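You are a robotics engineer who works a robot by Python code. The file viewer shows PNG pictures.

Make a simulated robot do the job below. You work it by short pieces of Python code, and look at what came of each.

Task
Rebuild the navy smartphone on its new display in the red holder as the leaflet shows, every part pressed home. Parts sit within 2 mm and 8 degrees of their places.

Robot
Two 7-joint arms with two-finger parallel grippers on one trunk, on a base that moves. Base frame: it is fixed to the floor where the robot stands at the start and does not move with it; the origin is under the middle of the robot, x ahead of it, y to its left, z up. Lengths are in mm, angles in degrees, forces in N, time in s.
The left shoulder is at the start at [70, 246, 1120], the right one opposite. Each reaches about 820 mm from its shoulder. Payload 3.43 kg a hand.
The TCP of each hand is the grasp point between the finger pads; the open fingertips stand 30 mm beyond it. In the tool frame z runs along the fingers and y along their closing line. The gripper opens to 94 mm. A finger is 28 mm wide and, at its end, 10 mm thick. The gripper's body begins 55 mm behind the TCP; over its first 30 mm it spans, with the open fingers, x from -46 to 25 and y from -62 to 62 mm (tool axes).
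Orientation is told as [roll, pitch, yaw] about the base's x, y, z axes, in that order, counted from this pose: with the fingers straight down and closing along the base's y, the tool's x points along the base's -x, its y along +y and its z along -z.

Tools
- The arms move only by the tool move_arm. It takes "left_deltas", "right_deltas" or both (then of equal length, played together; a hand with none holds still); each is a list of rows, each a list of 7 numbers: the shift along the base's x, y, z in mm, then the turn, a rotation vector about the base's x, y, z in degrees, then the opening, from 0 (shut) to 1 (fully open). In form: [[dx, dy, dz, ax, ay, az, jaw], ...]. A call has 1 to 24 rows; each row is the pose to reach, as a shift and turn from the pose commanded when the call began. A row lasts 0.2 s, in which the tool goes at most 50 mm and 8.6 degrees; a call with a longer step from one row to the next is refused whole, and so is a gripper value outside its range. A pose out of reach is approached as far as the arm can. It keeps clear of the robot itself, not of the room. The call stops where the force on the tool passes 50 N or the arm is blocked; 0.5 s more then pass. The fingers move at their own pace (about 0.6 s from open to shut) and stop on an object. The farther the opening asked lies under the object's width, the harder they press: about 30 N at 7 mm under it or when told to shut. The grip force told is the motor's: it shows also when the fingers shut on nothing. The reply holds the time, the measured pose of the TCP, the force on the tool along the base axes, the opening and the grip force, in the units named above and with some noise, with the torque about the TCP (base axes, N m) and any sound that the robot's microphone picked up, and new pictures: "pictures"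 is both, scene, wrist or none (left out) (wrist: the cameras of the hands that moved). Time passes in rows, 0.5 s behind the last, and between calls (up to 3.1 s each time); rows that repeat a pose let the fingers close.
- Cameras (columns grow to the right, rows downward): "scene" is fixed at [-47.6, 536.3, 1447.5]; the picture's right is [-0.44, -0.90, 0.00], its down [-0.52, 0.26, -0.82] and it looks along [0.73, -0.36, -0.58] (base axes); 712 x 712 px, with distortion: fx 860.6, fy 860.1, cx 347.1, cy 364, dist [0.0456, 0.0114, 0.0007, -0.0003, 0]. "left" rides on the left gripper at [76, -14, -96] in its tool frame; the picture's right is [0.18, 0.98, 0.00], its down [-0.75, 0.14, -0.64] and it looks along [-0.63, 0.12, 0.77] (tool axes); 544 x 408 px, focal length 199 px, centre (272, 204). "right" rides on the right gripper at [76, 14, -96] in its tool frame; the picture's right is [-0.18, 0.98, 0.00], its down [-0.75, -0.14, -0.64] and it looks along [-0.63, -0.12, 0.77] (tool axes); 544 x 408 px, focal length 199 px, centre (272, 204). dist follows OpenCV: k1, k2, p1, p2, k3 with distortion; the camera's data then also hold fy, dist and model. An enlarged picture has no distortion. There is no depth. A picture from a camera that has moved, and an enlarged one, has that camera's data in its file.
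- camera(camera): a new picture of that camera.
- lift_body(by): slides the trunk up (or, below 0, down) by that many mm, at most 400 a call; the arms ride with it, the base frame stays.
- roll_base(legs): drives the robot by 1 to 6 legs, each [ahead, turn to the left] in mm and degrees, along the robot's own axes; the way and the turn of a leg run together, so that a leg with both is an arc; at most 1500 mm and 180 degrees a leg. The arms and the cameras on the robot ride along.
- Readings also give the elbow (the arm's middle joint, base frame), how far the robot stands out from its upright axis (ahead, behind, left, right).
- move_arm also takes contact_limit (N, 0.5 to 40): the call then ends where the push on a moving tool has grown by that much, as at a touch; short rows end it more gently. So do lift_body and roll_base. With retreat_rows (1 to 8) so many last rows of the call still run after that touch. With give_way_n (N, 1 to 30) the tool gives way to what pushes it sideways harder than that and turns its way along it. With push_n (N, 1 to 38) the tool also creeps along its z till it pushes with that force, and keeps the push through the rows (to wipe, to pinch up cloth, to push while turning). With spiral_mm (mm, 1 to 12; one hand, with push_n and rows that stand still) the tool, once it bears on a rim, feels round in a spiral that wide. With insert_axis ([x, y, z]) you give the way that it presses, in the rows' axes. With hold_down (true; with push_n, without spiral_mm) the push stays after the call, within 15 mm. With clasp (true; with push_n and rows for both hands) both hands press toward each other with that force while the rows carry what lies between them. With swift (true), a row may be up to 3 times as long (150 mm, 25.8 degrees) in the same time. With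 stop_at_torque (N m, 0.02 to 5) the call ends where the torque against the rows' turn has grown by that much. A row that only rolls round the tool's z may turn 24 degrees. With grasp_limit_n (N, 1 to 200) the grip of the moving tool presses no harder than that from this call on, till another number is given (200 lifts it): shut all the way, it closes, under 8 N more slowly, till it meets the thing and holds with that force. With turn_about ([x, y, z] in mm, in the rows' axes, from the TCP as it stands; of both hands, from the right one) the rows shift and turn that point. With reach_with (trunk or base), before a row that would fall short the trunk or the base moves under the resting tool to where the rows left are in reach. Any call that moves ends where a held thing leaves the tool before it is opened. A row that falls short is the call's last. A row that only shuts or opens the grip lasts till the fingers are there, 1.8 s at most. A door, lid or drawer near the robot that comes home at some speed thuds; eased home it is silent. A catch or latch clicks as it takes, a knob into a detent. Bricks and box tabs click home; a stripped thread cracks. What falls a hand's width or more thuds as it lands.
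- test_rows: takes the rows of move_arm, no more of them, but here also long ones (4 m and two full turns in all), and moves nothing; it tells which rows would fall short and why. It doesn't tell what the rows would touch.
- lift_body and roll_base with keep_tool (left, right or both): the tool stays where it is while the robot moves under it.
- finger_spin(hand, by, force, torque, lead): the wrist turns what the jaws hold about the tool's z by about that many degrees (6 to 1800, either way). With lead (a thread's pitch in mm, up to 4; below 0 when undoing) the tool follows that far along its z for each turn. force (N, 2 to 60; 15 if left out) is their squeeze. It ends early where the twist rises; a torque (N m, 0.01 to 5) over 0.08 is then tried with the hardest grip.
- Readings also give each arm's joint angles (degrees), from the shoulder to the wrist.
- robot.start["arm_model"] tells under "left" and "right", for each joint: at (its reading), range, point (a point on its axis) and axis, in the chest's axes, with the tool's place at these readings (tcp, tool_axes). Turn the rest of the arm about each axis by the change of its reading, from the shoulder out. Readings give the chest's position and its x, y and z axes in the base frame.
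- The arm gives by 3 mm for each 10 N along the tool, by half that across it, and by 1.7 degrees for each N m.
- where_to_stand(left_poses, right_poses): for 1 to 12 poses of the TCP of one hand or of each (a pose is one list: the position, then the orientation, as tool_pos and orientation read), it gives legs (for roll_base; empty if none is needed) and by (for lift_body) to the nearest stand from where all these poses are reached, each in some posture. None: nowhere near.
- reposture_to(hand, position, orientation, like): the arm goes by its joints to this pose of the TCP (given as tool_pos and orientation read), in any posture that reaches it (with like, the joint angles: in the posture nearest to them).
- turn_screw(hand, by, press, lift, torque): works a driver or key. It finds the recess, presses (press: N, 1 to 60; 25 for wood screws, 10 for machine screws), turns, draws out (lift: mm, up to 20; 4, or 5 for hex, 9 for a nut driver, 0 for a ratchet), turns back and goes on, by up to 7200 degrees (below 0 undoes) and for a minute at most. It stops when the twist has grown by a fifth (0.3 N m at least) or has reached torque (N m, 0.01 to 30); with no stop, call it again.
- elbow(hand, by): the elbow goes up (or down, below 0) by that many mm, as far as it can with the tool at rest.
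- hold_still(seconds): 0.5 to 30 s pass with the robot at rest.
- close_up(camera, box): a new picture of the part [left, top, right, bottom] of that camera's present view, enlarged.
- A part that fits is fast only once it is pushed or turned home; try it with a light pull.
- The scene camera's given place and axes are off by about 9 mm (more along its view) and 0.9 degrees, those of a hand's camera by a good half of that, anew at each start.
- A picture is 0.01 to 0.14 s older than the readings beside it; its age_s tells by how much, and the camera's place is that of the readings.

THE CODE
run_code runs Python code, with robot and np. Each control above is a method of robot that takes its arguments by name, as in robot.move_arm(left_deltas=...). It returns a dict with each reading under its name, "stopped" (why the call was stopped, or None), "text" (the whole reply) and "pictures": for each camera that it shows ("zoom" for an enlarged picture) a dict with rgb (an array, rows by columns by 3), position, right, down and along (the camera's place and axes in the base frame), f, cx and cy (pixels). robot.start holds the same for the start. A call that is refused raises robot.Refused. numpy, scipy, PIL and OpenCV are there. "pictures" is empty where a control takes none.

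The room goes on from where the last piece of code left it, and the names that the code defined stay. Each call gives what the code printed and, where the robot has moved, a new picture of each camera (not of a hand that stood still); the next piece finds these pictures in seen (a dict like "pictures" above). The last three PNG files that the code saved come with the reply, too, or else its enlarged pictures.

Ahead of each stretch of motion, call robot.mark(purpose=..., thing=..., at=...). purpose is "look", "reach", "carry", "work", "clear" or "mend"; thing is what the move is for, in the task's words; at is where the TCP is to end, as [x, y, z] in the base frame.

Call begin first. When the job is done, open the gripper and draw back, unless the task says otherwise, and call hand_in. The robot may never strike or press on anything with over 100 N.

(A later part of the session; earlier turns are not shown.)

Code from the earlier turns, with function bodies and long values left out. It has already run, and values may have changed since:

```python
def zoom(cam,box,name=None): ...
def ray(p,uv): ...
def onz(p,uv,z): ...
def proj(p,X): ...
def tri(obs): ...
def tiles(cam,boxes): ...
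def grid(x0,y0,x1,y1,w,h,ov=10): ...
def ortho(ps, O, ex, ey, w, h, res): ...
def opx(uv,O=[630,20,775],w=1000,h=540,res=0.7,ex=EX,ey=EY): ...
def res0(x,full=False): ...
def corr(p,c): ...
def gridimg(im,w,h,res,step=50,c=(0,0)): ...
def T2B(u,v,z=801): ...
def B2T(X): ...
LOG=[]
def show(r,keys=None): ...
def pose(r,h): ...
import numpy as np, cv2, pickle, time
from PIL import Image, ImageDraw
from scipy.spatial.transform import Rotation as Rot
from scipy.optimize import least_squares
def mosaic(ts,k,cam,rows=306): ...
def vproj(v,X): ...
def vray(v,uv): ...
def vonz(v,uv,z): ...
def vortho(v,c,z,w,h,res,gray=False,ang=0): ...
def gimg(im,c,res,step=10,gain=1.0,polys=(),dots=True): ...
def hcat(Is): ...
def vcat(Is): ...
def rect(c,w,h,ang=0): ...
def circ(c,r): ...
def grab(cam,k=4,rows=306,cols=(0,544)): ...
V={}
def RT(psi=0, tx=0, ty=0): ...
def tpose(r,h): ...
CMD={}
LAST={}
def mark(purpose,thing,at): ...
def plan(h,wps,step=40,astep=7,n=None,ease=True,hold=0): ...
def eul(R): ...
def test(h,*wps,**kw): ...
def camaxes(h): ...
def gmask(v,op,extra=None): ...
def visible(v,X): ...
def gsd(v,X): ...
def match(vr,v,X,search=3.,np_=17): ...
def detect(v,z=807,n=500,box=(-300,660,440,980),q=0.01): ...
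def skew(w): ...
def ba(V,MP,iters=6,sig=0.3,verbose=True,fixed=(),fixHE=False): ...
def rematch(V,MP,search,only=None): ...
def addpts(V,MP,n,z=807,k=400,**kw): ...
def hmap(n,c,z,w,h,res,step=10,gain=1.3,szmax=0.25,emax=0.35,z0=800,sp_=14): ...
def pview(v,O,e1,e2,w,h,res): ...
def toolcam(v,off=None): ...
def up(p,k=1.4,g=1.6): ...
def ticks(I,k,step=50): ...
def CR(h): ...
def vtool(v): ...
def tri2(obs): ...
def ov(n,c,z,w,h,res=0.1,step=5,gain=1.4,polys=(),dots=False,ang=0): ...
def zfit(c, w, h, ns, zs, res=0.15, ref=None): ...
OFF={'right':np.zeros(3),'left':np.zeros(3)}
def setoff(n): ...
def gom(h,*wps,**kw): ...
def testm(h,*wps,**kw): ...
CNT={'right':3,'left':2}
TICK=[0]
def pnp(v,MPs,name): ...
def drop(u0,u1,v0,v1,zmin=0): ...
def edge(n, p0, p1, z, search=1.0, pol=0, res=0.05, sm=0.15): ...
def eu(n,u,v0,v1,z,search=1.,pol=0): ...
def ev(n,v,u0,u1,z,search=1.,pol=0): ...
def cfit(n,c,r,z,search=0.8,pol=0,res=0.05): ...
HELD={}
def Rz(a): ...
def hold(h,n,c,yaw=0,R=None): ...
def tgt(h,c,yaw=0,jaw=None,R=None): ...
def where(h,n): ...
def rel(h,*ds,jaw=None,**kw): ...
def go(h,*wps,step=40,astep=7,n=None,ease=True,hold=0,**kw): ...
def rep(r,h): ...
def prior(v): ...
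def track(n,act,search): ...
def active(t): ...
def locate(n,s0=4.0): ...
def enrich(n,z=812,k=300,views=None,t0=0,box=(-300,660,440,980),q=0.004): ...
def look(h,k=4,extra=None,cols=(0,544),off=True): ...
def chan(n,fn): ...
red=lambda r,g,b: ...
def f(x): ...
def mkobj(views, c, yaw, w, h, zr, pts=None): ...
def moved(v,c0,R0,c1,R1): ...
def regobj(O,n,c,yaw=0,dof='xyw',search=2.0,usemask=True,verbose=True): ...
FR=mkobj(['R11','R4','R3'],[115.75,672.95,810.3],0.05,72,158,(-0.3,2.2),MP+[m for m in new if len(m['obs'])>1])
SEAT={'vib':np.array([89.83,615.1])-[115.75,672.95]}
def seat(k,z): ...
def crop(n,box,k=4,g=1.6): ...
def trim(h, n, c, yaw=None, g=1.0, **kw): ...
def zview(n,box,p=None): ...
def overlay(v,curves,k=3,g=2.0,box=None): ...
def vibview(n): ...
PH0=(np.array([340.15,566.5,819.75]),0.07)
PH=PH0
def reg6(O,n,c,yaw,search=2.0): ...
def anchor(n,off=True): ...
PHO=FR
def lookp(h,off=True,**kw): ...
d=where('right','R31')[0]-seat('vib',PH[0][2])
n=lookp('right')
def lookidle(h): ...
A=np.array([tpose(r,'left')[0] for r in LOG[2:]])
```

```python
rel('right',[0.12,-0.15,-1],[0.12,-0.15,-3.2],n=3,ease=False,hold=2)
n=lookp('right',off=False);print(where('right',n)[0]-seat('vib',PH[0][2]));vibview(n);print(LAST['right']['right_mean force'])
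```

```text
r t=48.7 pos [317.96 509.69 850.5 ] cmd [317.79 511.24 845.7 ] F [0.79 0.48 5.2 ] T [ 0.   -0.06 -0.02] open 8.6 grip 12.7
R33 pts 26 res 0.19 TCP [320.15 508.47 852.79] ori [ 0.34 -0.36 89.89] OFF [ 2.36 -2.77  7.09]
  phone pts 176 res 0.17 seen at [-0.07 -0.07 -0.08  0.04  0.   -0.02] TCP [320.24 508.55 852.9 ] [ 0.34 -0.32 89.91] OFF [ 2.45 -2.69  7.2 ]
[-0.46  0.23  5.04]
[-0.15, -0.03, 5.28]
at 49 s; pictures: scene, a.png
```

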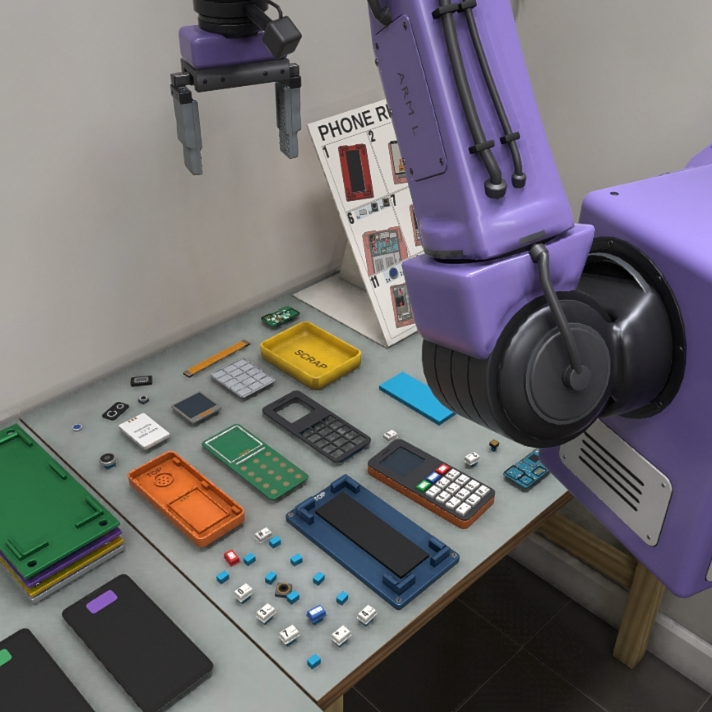

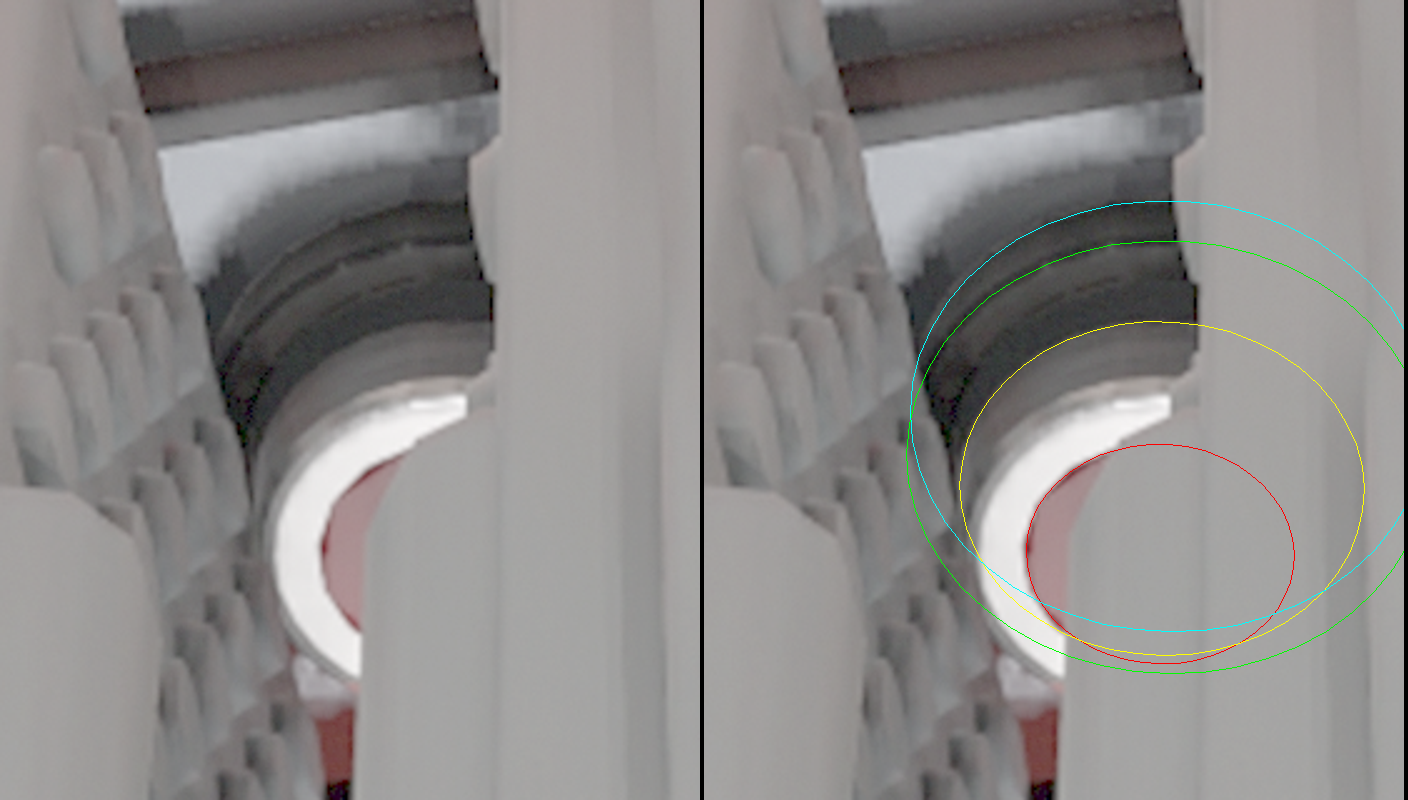

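```python
go('right',(CMD['right']['p']+[0.2,-0.05,2.0],None,None),n=1,ease=False)
go('right',(None,None,14),n=1,ease=False)
n=lookp('right',off=False);print(where('right',n)[0]-seat('vib',PH[0][2]))
def vibview2(n):
    vz=zview(n,[243,163,288,196.75]);s=seat('vib',0);zf=PH[0][2]
    cv=[(circ(s,3.27),zf+2.7,(255,0,0)),(circ(s,6.46),zf+1.8,(0,255,0)),(circ(s,6.46),zf,(0,255,255))]
    hcat([overlay(vz,[],2.5,2.2,(120,60,400,380)),overlay(vz,cv,2.5,2.2,(120,60,400,380))]).save('a.png')
vibview2(n)
```

```text
r t=49.2 pos [317.96 509.69 850.8 ] cmd [317.99 511.19 847.7 ] F [-1.23 -0.55  0.5 ] T [-0.03 -0.01  0.  ] open 8.6 grip 12.7
r t=49.5 pos [318.03 509.56 850.9 ] cmd [317.99 511.19 847.7 ] F [-0.44 -0.7   1.4 ] T [ 0.01 -0.04 -0.03] open 13.7 grip 0.1
R34 pts 27 res 0.21 TCP [320.99 508.77 853.78] ori [ 0.45 -0.1  90.09] OFF [ 3.   -2.42  6.08]
  phone pts 176 res 0.18 seen at [ 0.44  0.48  0.3  -0.19  0.11  0.18] TCP [320.31 508.23 853.24] [ 0.34 -0.3  89.91] OFF [ 2.32 -2.96  5.54]
[-0.39 -0.1   5.37]
at 50 s; pictures: scene, right, a.png
```

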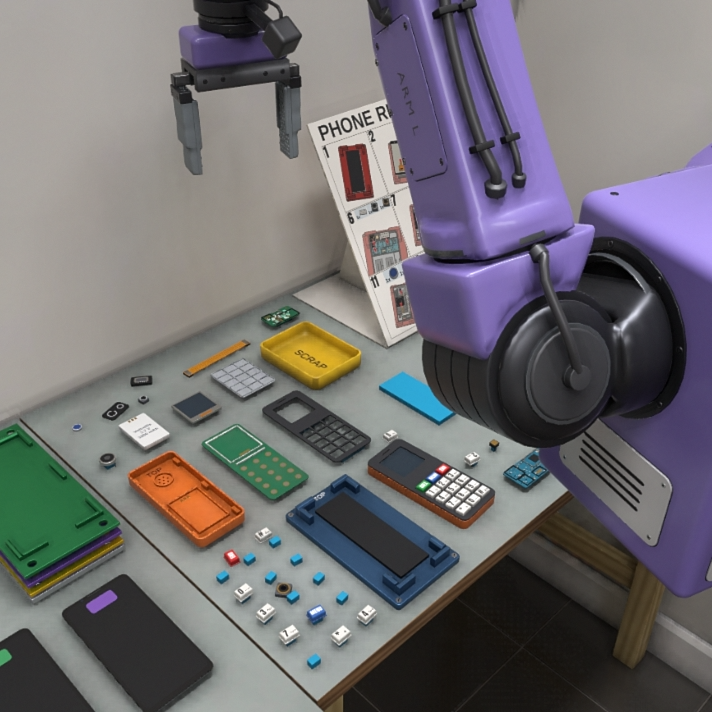

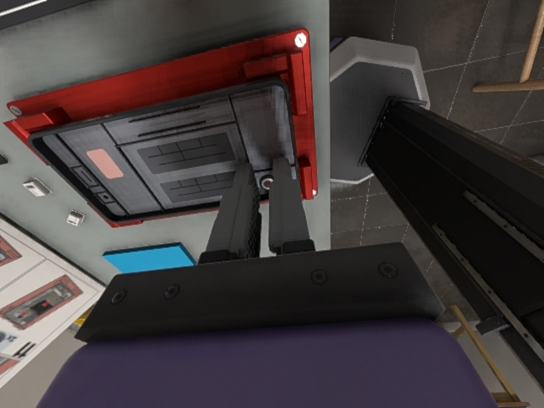

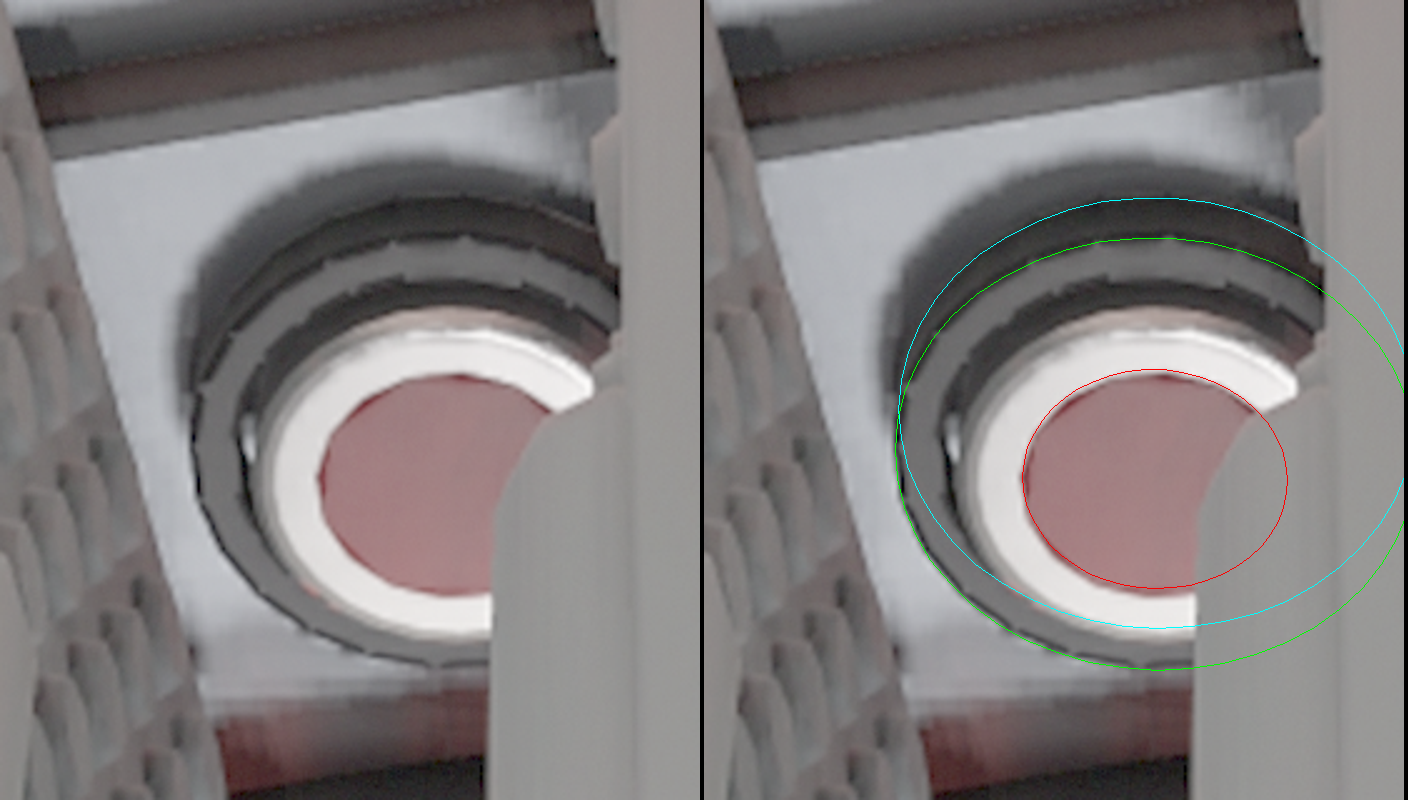

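```python
mark('work','vibration motor',[320.5,508.6,852.5])
go('right',(CMD['right']['p']+[0,0,3.8],None,None),n=1,ease=False)
go('right',(None,None,0),n=1,ease=False)
n=lookp('right')
for k in range(2):
    rel('right',[0,0,-3.2],n=3,ease=False,hold=1)
    n=lookp('right',off=False)
    if 'heard' in LAST['right']['text']: break
vibview2(n)
```

```text
r t=50.1 pos [317.55 509.72 853.5 ] cmd [317.99 511.19 851.5 ] F [ 0.48 -0.15  0.4 ] T [0.04 0.02 0.01] open 13.7 grip 0.1
r t=50.9 pos [316.77 509.24 853.4 ] cmd [317.99 511.19 851.5 ] F [-0.09 -0.29 -0.8 ] T [ 0.06 -0.04  0.01] open 0.0 grip 23.1
R35 pts 26 res 0.24 TCP [320.63 508.55 856.  ] ori [ 0.39 -0.37 89.88] OFF [ 2.64 -2.64  4.5 ]
  phone pts 179 res 0.16 seen at [-0.02  0.06 -0.26  0.11  0.   -0.03] TCP [320.67 508.54 856.36] [ 0.39 -0.27 89.91] OFF [ 2.69 -2.65  4.86]
r t=51.8 pos [318.09 509.75 851.  ] cmd [317.99 511.19 848.3 ] F [ 0.51 -0.06  1.7 ] T [-0.01 -0.03  0.01] open 0.0 grip 23.6
R36 pts 26 res 0.25 TCP [320.91 508.61 853.11] ori [ 0.4  -0.35 89.93] OFF [ 2.93 -2.58  4.81]
  phone pts 179 res 0.19 seen at [ 0.08  0.09 -0.2   0.11 -0.01 -0.01] TCP [320.85 508.58 853.42] [ 0.42 -0.24 89.93] OFF [ 2.86 -2.61  5.12]
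r t=52.7 pos [318.06 509.66 850.8 ] cmd [317.99 511.19 845.1 ] F [1.45 0.26 7.9 ] T [-0.01  0.01 -0.02] open 0.0 grip 23.0
R37 pts 26 res 0.24 TCP [320.76 508.62 853.52] ori [ 0.35 -0.29 89.9 ] OFF [ 2.77 -2.57  8.42]
  phone pts 177 res 0.17 seen at [ 0.01  0.05  0.16 -0.03 -0.04 -0.04] TCP [320.81 508.53 853.34] [ 0.39 -0.32 89.95] OFF [ 2.83 -2.66  8.24]
at 53 s; pictures: scene, right, a.png
```

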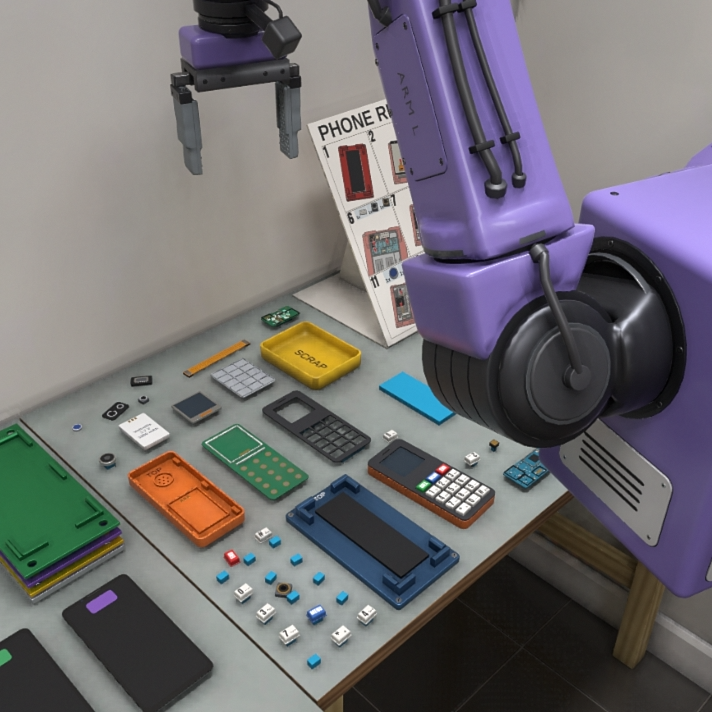

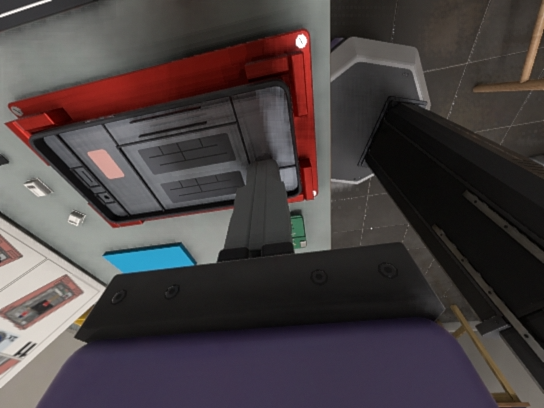

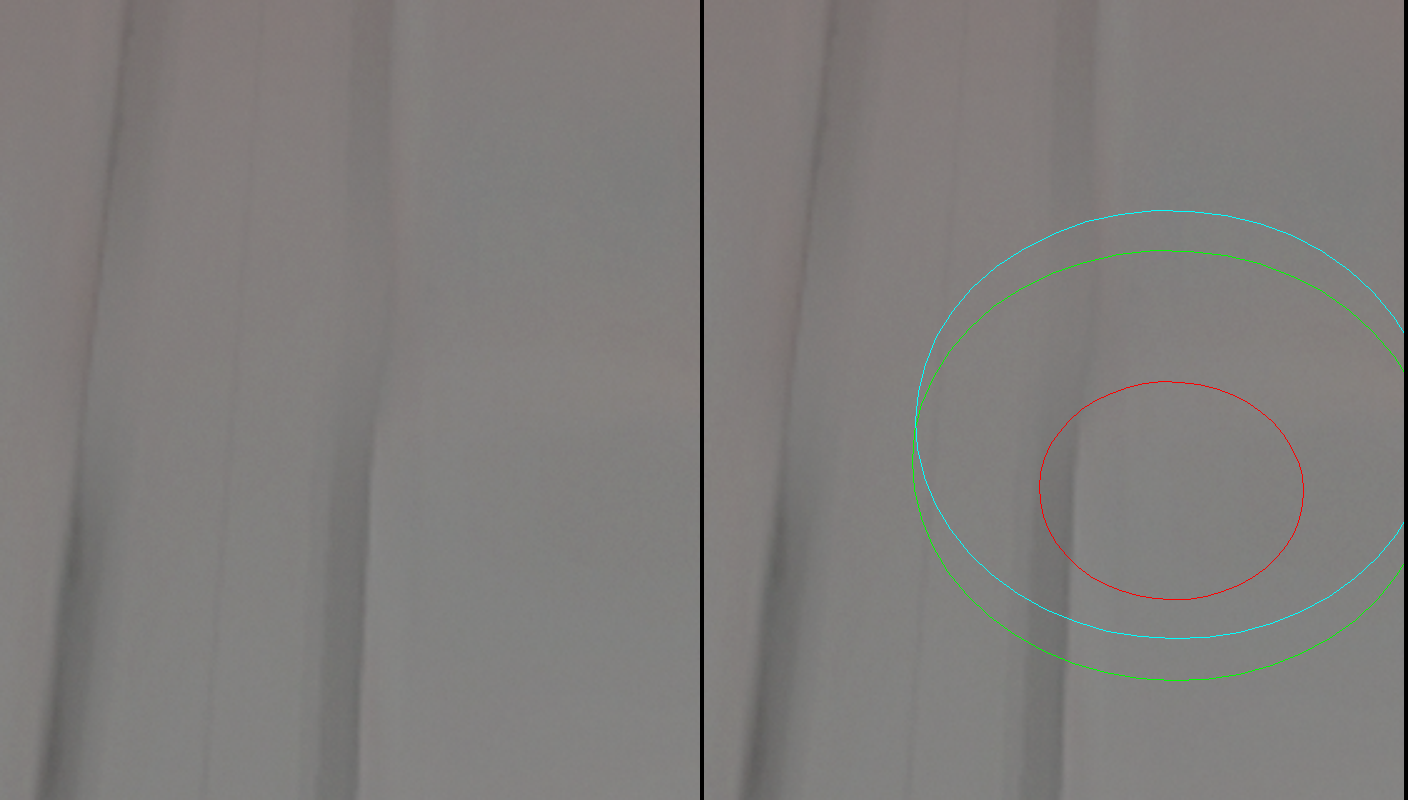

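```python
rel('right',[0,0,-4],n=4,ease=False,hold=1)
n=lookp('right',off=False)
Image.new('RGB',(8,8)).save('a.png')
```

```text
r t=53.8 pos [318.06 509.66 850.6 ] cmd [317.99 511.19 841.1 ] F [ 2.99 -1.81 20.9 ] T [-0.01  0.03 -0.01] open 0.0 grip 23.4
R38 pts 26 res 0.25 TCP [321.02 508.58 852.85] ori [ 0.4  -0.56 90.01] OFF [ 3.03 -2.61 11.75]
  phone pts 177 res 0.16 seen at [ 0.2   0.15 -0.19  0.09  0.    0.04] TCP [320.78 508.49 853.12] [ 0.4  -0.48 89.97] OFF [ 2.79 -2.7  12.02]
at 54 s; pictures: scene, a.png
```

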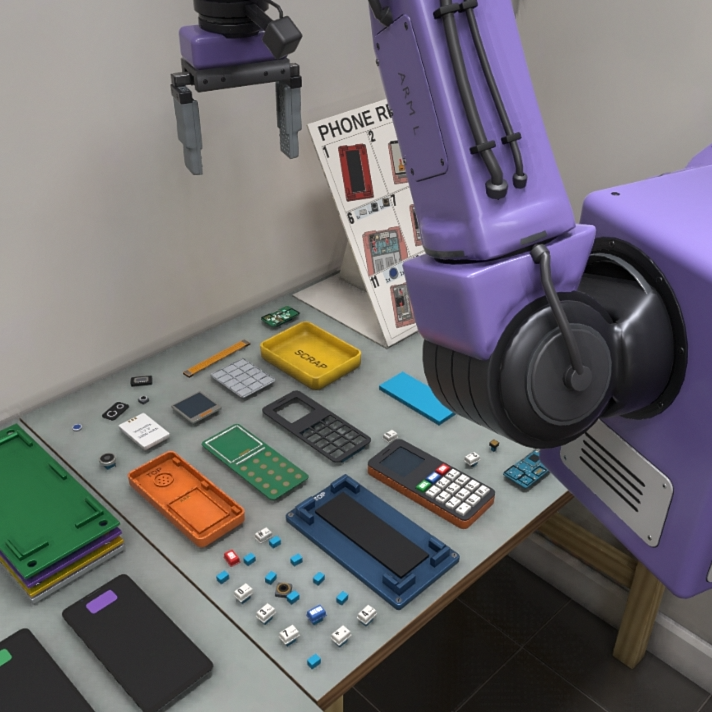

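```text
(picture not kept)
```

```python
OFF['right']=np.array([2.8,-2.7,4.7])
mark('clear','vibration motor',[280,535,880])
gom('right',([319,509,868],RT(90),0),([280,535,882],RT(50),18),astep=7.5)
n=lookp('right')
obs=[]
for a in('R34',n):
    c=cfit(chan(a,red),seat('vib',0),3.27,822.5,1.0,-1);print(a,c);obs.append((a,[c[0],c[1],822.5]))
X,e=tri2(obs);print(X-seat('vib',PH[0][2]),e)
hcat([ov(n,(318,510),819.75,40,40,0.06),ov(n,(330,632),819.75,50,40,0.06)]).save('a.png')
```

```text
r t=55.9 pos [276.56 536.6  879.8 ] cmd [277.2 537.7 877.3] F [0.5  0.89 0.2 ] T [ 0.    0.01 -0.01] open 18.1 grip 0.0
R39 pts 215 res 0.20 TCP [279.35 534.42 881.61] ori [ 0.08 -0.3  50.03] OFF [ 2.15 -3.28  4.31]
  phone pts 193 res 0.14 seen at [-0.04  0.12 -0.08  0.   -0.02 -0.02] TCP [279.42 534.28 881.72] [ 0.09 -0.29 50.05] OFF [ 2.22 -3.42  4.42]
R34 [313.88 508.65   3.19   0.05]
R39 [313.99 508.52   3.29   0.  ]
[-0.06 -0.06  2.88] [0.07 0.07]
at 56 s; pictures: scene, right, a.png
```

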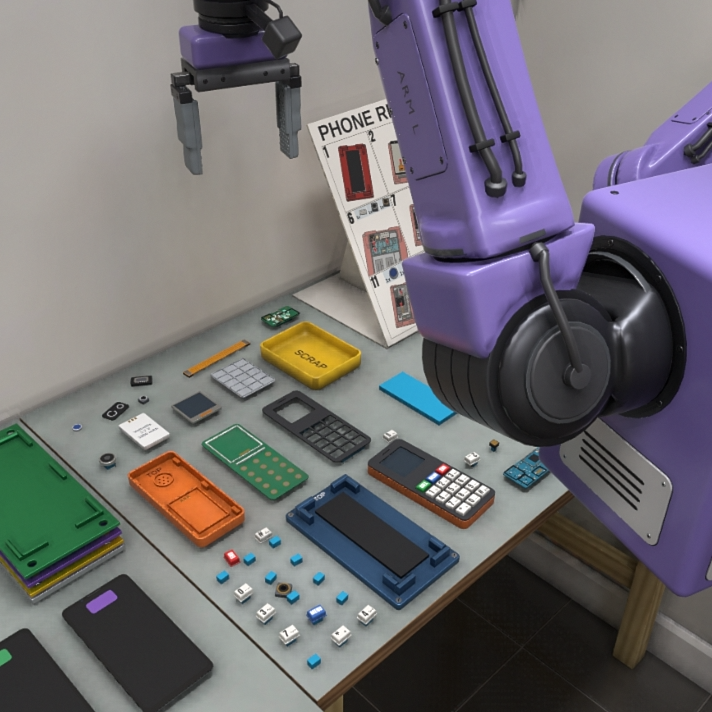

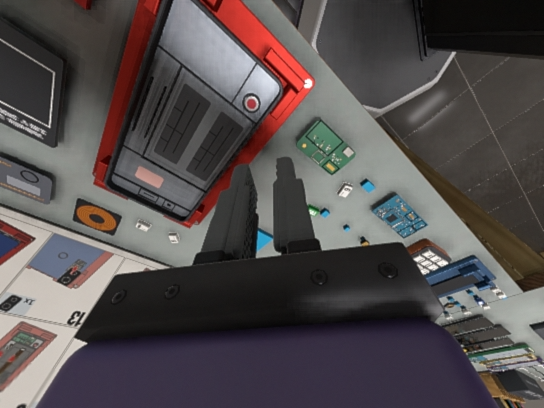

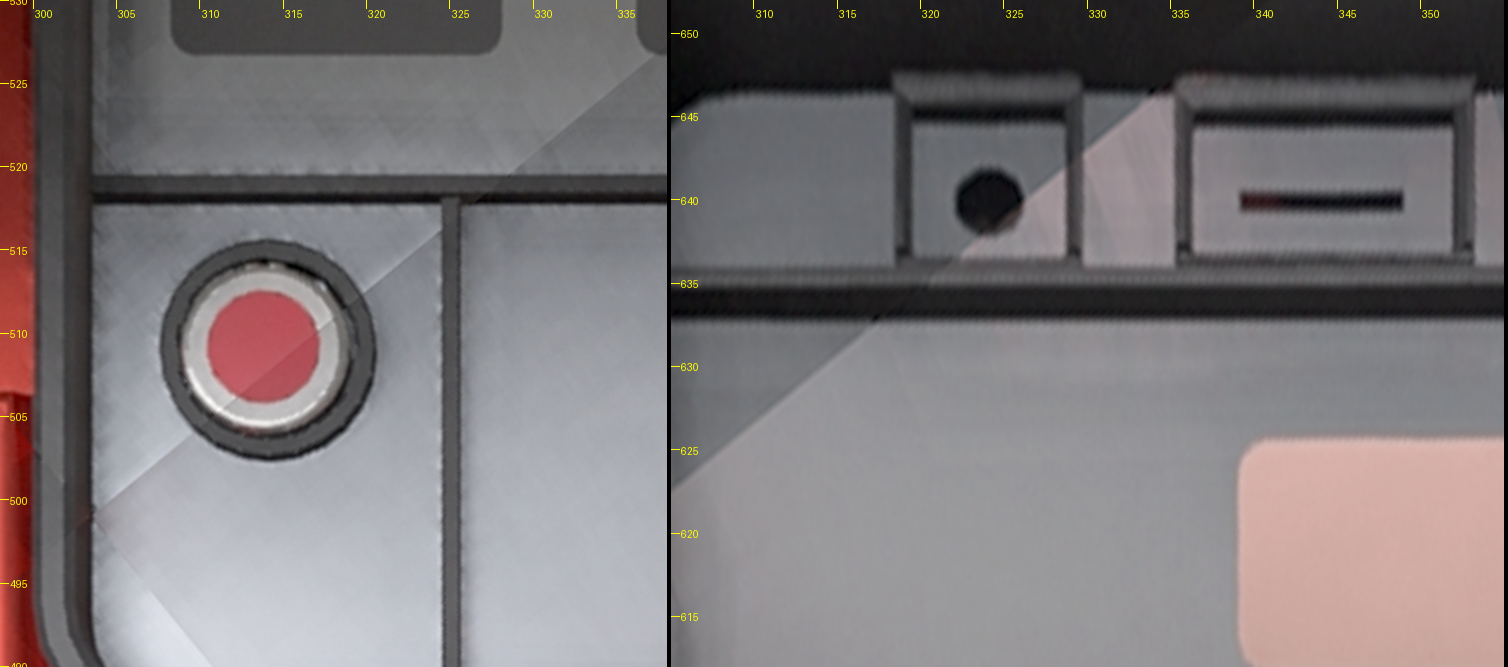

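```python
SEAT['fcam']=np.array([-15.9,73.45]);SEAT['ear']=np.array([4.1,73.45]);TIP=30.6;ZT=801.85
mark('reach','front camera',[106,544,842])
W=[([150,543,875],RT(8),20),([106,544,858],RT(0),20)]
testm('right',*W,astep=7.5)
gom('right',*W,astep=7.5)
n=look('right');show(LAST['right'],['right_joint','right_elbow','allow'])
gold=lambda r,g,b:(r-b)*1.5
def rfit(n,c,w,h,z,ang=0,search=0.8,pol=0,sides='lrbt',frac=0.7):
    # fit a rectangle's four edges (pol=+1: brighter inside)
    c=np.array(c,float)[:2]
    for it in range(2):
        R=Rz(ang)[:2,:2];o={};an=[]
        for s,(nx,half,ln) in dict(l=(np.array([-1,0]),w/2,h),r=(np.array([1,0]),w/2,h),b=(np.array([0,-1]),h/2,w),t=(np.array([0,1]),h/2,w)).items():
            if s not in sides: continue
            t=np.array([-nx[1],nx[0]]);m=c+R@(nx*half);L=ln*frac/2
            e1=edge(n,m-R@t*L,m,z,search,-pol)[0];e2=edge(n,m,m+R@t*L,z,search,-pol)[0]
            o[s]=(e1+e2)/2;an.append((-np.degrees((e2-e1)/L),L*L))
        dx=(o['r']-o['l'])/2 if 'l' in o and 'r' in o else o.get('r',-o.get('l',0));dy=(o['t']-o['b'])/2 if 't' in o and 'b' in o else o.get('t',-o.get('b',0))
        if 'l' in o and 'r' in o: w+=o['l']+o['r']
        if 't' in o and 'b' in o: h+=o['t']+o['b']
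        c=c+R@[dx,dy];an=np.array(an);ang+=an[:,0]@an[:,1]/an[:,1].sum();search=min(search,0.4)
    return np.r_[c,w,h,ang]
obs=[]
for a in('R3','L0','R0',n):
    q=rfit(chan(a,gold),(105.8,553.3),7,7,813,0,1.0,1);print(a,q);obs.append((a,[q[0],q[1],813]))
print(tri2(obs))
ov(n,(106,540),813,70,60,0.07).save('a.png')
```

```text
8 every row is in reach
r t=58.0 pos [102.78 544.8  855.6 ] cmd [103.78 547.42 853.58] F [-0.28 -0.86 -0.5 ] T [ 0.01 -0.04  0.02] open 18.8 grip 0.0
R40 pts 224 res 0.32 TCP [105.75 544.65 857.84] ori [-0.18 -0.09  0.18] OFF [ 1.97 -2.77  4.26]
{'stopped': None, 'right_joint angles': [126.7, -9.5, 56.6, 113.6, -47.9, -51.8, 95.0], 'right_elbow': [568.9, -174.7, 1273.9], "right joints allow a turn about the tool's z of": [40.0, -300.0]}
R3 [105.64 553.24   6.99   6.97   0.08]
L0 [105.83 553.26   7.22   7.05  -0.29]
R0 [105.73 553.23   7.11   7.39   0.01]
R40 [105.86 553.4    7.17   7.2   -0.14]
(array([105.78, 553.23, 813.13]), array([0.03, 0.03, 0.08, 0.09]))
at 58 s; pictures: scene, right, a.png
```

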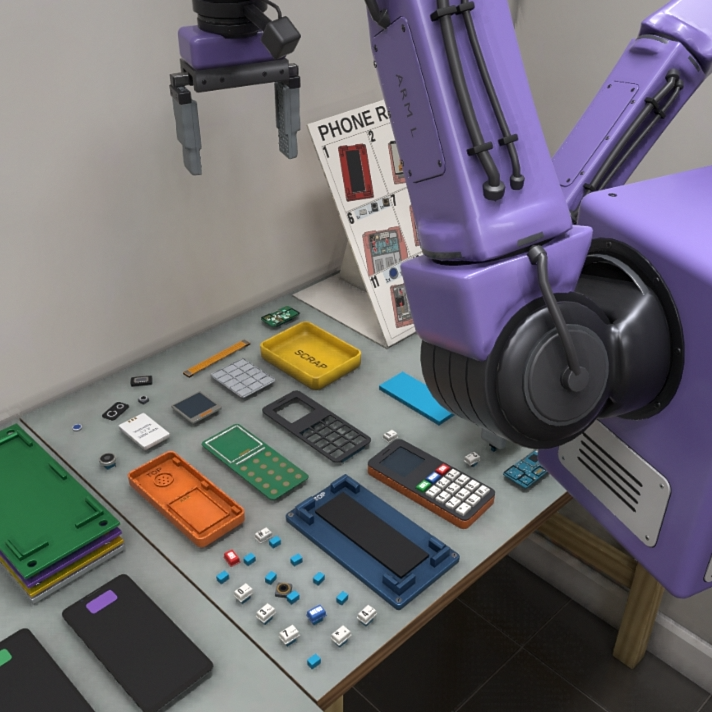

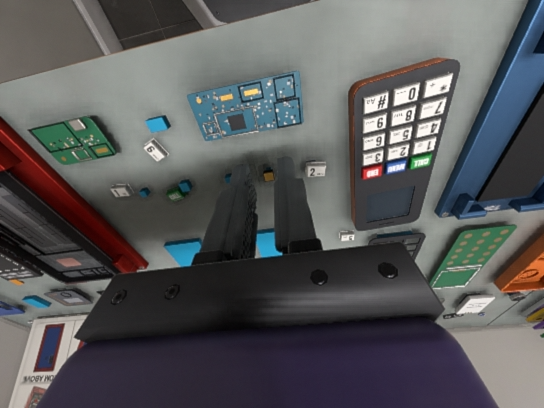

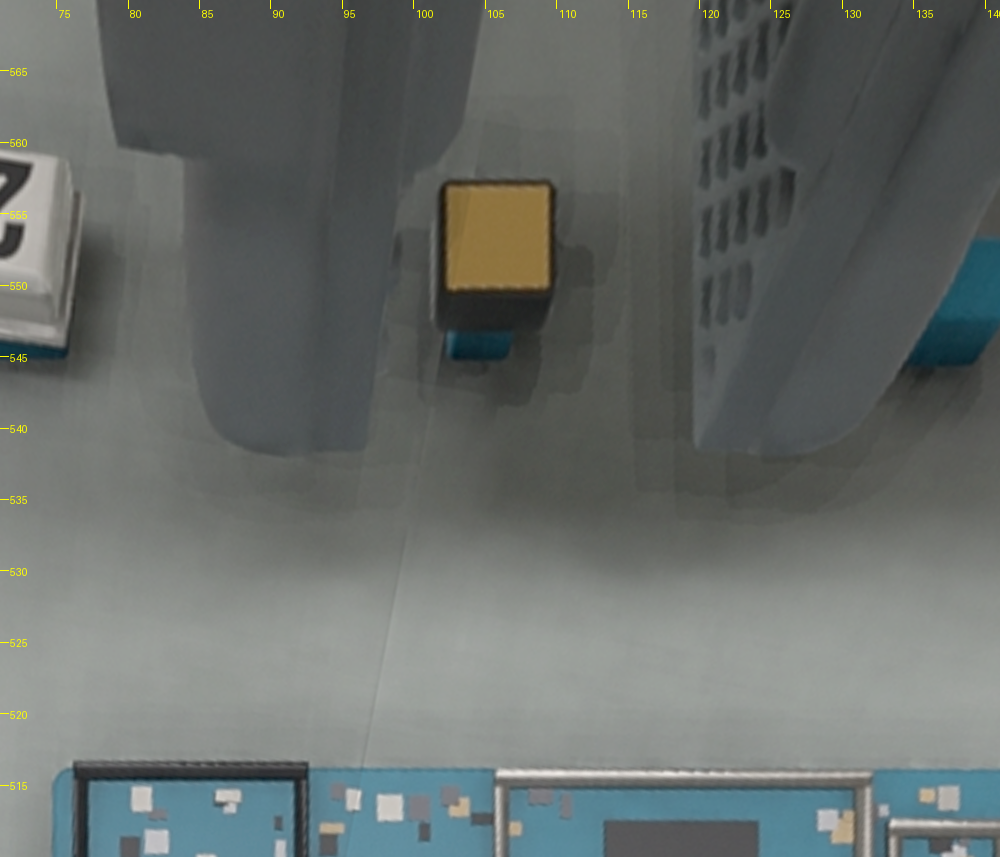

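```python
gom('right',([105.8,544.1,841.6],RT(0),16),step=6)
n=look('right')
p=vtool(V[n])[0];d=np.array([105.8,544.1,841.6])-p;print(d)
go('right',(CMD['right']['p']+d*[0.6,0.6,0.8],None,16),(None,None,0),n=2,hold=1,ease=False,grasp_limit_n=12)
drop(99,113,546,560)
n=look('right')
ov(n,(106,548),813.1,40,40,0.05,step=2,polys=[(rect((105.8,553.25),7.1,7.1),(0,255,0))]).save('a.png')
```

```text
r t=59.5 pos [102.62 545.28 839.7 ] cmd [103.83 546.87 837.34] F [-0.44  0.25  0.1 ] T [-0.02  0.02  0.05] open 17.1 grip 0.0
R41 pts 208 res 0.39 TCP [106.77 544.14 842.  ] ori [-0.04  0.07 -0.24] OFF [ 2.95 -2.73  4.66]
[-0.97 -0.04 -0.4 ]
r t=60.6 pos [102.4  545.56 839.5 ] cmd [103.24 546.84 837.02] F [ 0.63  0.32 -0.1 ] T [ 0.    0.   -0.02] open 7.7 grip 11.0
R42 pts 201 res 0.40 TCP [106.49 544.48 841.74] ori [-0.1   0.05 -0.23] OFF [ 3.24 -2.36  4.72]
at 61 s; pictures: scene, right, a.png
```

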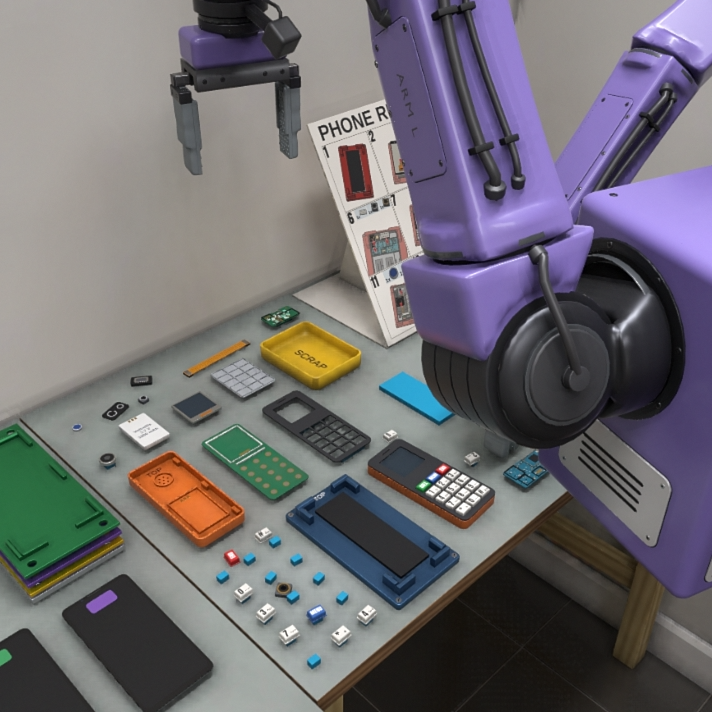

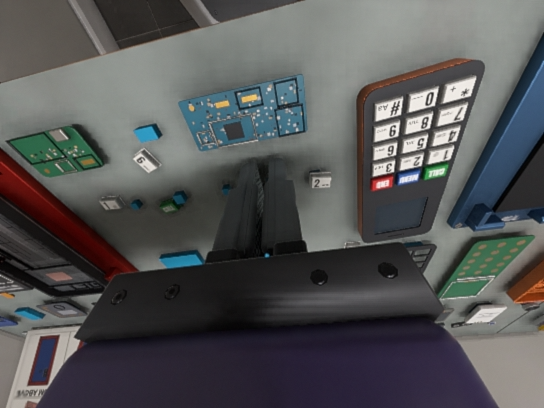

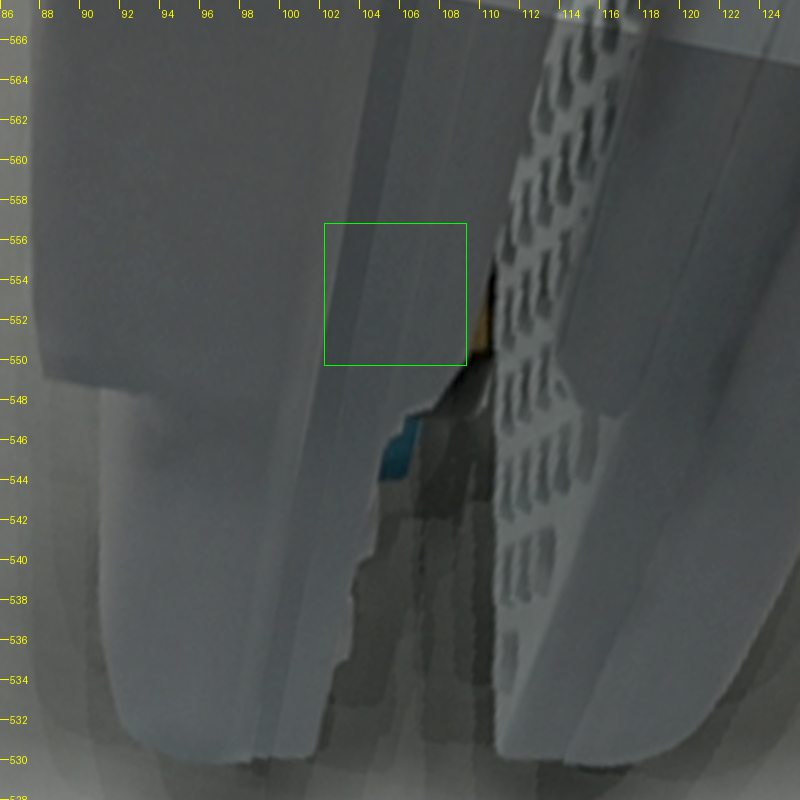

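```python
print(rfit(chan('R41',gold),(105.8,553.3),7.1,7.1,813.1,0,1.0,1,sides='rb',frac=0.4))
g=chan('R42',gold);uu=eu(g,110.4,550.8,552,813.1,0.8,-1);vv=ev(g,550.4,109.9,110.3,813.1,0.8,1);print(uu,vv)
hold('right','R42',[uu-3.55,vv+3.55,813.1],-0.23)
zf=PH[0][2]
mark('carry','front camera',tgt('right',seat('fcam',zf+4.7))[0])
gom('right',tgt('right',[108,555,830]),tgt('right',[290,628,848]),tgt('right',seat('fcam',zf+20)),tgt('right',seat('fcam',zf+16)),step=30)
n=lookp('right');print(where('right',n)[0]-seat('fcam',zf),where('right',n)[1])
hcat([crop(a,(248,165,282,200),g=2) for a in('R42',n)]).save('a.png')
```

```text
[105.86 553.31   7.1    7.1    0.83]
110.39193 550.5919
in hand [-9.71 -0.34 28.63]
r t=63.2 pos [320.78 630.96 862.4 ] cmd [320.6  632.63 859.67] F [ 0.25  0.76 -0.4 ] T [0.04 0.03 0.01] open 7.7 grip 11.5
R43 pts 96 res 0.21 TCP [323.73 629.55 864.12] ori [-0.18  0.06  0.29] OFF [ 3.13 -3.08  4.45]
  phone pts 152 res 0.25 seen at [-0.02  0.12 -0.02  0.06  0.07 -0.03] TCP [323.67 629.47 864.06] [-0.24 -0.01  0.32] OFF [ 3.07 -3.16  4.39]
[-0.2  -0.86 15.64] [-0.14 -0.06  0.32]
at 63 s; pictures: scene, right, a.png
```

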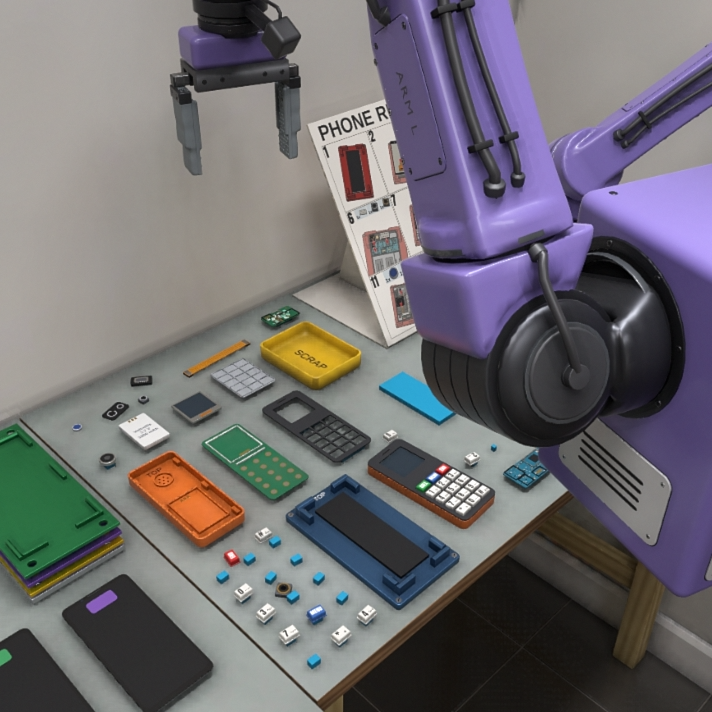

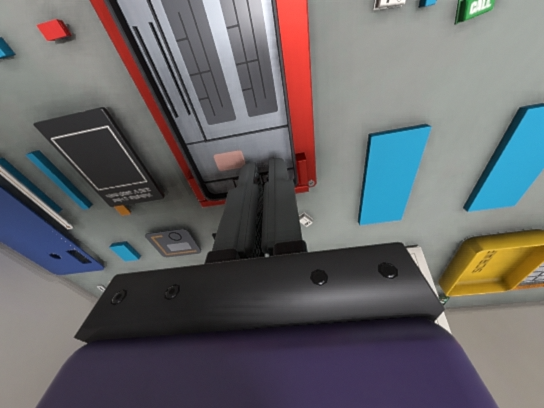

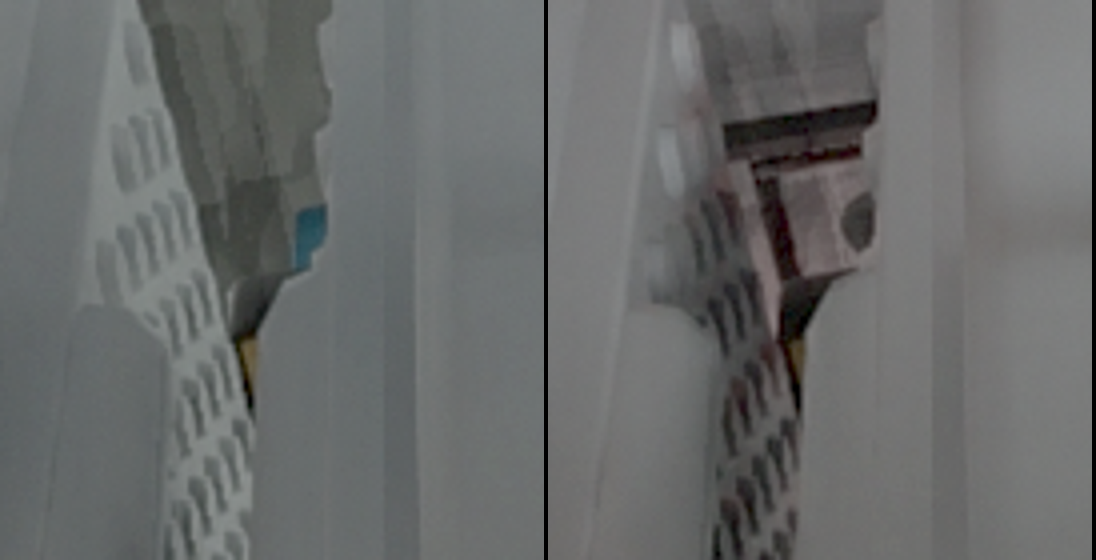

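```python
def err(h,n,k): return where(h,n)[0]-seat(k,PH[0][2])
trim('right',n,seat('fcam',zf+7.4),g=0.6,n=3)
n=lookp('right');print(err('right',n,'fcam'),where('right',n)[1])
crop(n,(248,165,282,200),g=2).save('a.png')
```

```text
Traceback (most recent call last):
  File "code68", line 2, in <module>
    trim('right',n,seat('fcam',zf+7.4),g=0.6,n=3)
    ~~~~^^^^^^^^^^^^^^^^^^^^^^^^^^^^^^^^^^^^^^^^^
TypeError: trim() got multiple values for argument 'n'
at 63 s; pictures: none, as the robot has not moved
```

```python
def trim(h,vn,c,yaw=None,g=1.0,**kw):
    p,e=where(h,vn);d=np.array(c,float)-p;d[:2]*=g;R=None
    if yaw is not None and abs(yaw-e[2])>0.25:
        Q=Rz(yaw-e[2]);R=Q@CMD[h]['R'];t=vtool(V[vn])[0];d=d+(p-t)-Q@(p-t)
    kw.setdefault('n',2);return go(h,(CMD[h]['p']+d,R),**kw)
trim('right',n,seat('fcam',zf+7.4),g=0.6,n=3)
n=lookp('right');print(err('right',n,'fcam'),where('right',n)[1])
crop(n,(248,165,282,200),g=2).save('a.png')
```

```text
r t=64.1 pos [321.08 632.22 854.5 ] cmd [320.72 633.15 851.43] F [ 0.26 -0.5   0.4 ] T [-0.02  0.01  0.01] open 7.7 grip 10.7
R44 pts 89 res 0.25 TCP [324.03 629.93 856.37] ori [-0.15  0.04  0.25] OFF [ 3.31 -3.21  4.94]
  phone pts 151 res 0.30 seen at [-0.02  0.12 -0.01  0.07  0.1  -0.02] TCP [323.96 629.86 856.27] [-0.22 -0.06  0.27] OFF [ 3.24 -3.29  4.85]
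[ 0.13 -0.47  7.86] [-0.12 -0.11  0.27]
at 64 s; pictures: scene, right, a.png
```

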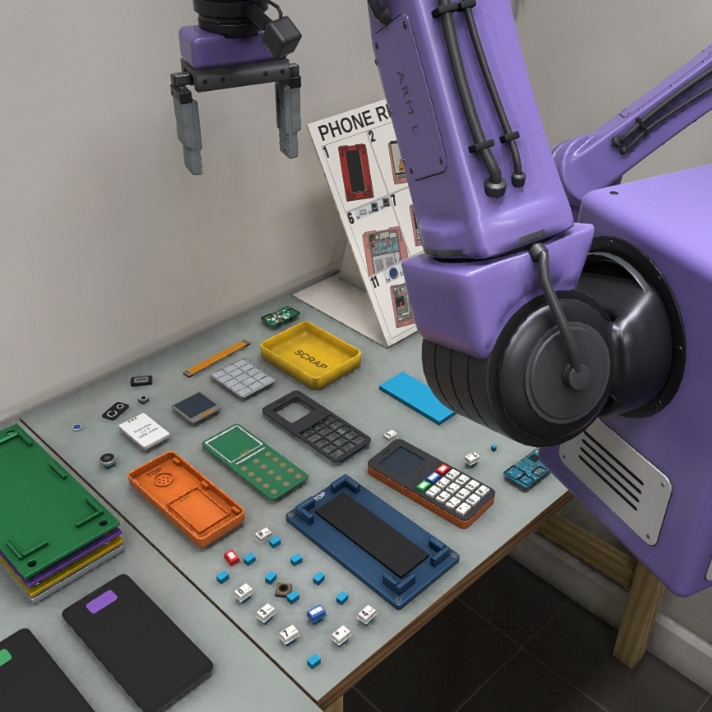

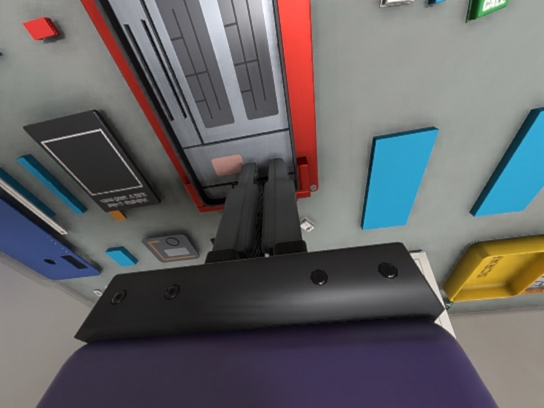

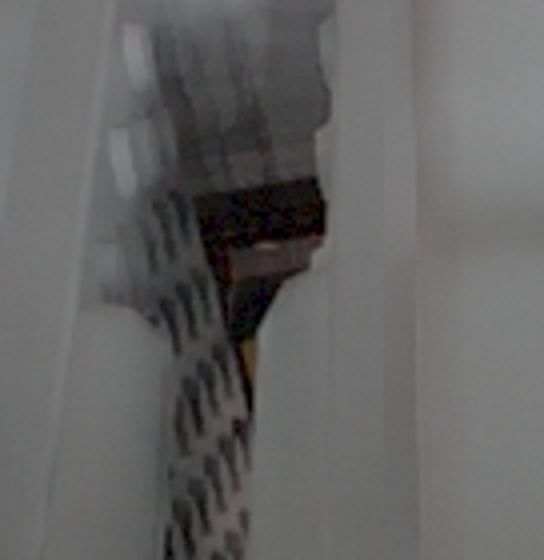

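```python
rel('right',[-0.08,0.38,-0.6],[-0.08,0.38,-4.8],n=5,ease=False,hold=1)
n=lookp('right',off=False);print(err('right',n,'fcam'),where('right',n)[1])
hcat([crop(a,(248,165,282,200),g=2) for a in('R42',n)]).save('a.png')
```

```text
r t=65.3 pos [321.11 633.27 851.6 ] cmd [320.64 633.53 846.63] F [0.31 0.32 3.5 ] T [0.03 0.03 0.01] open 7.7 grip 11.2
R45 pts 87 res 0.32 TCP [323.55 630.58 852.98] ori [-0.09  0.    0.27] OFF [ 2.9  -2.95  6.35]
  phone pts 151 res 0.27 seen at [-0.04  0.12 -0.12 -0.01  0.03 -0.02] TCP [323.54 630.45 853.09] [-0.09 -0.03  0.29] OFF [ 2.9  -3.08  6.46]
[-0.31  0.19  4.7 ] [ 0.01 -0.08  0.29]
at 65 s; pictures: scene, right, a.png
```

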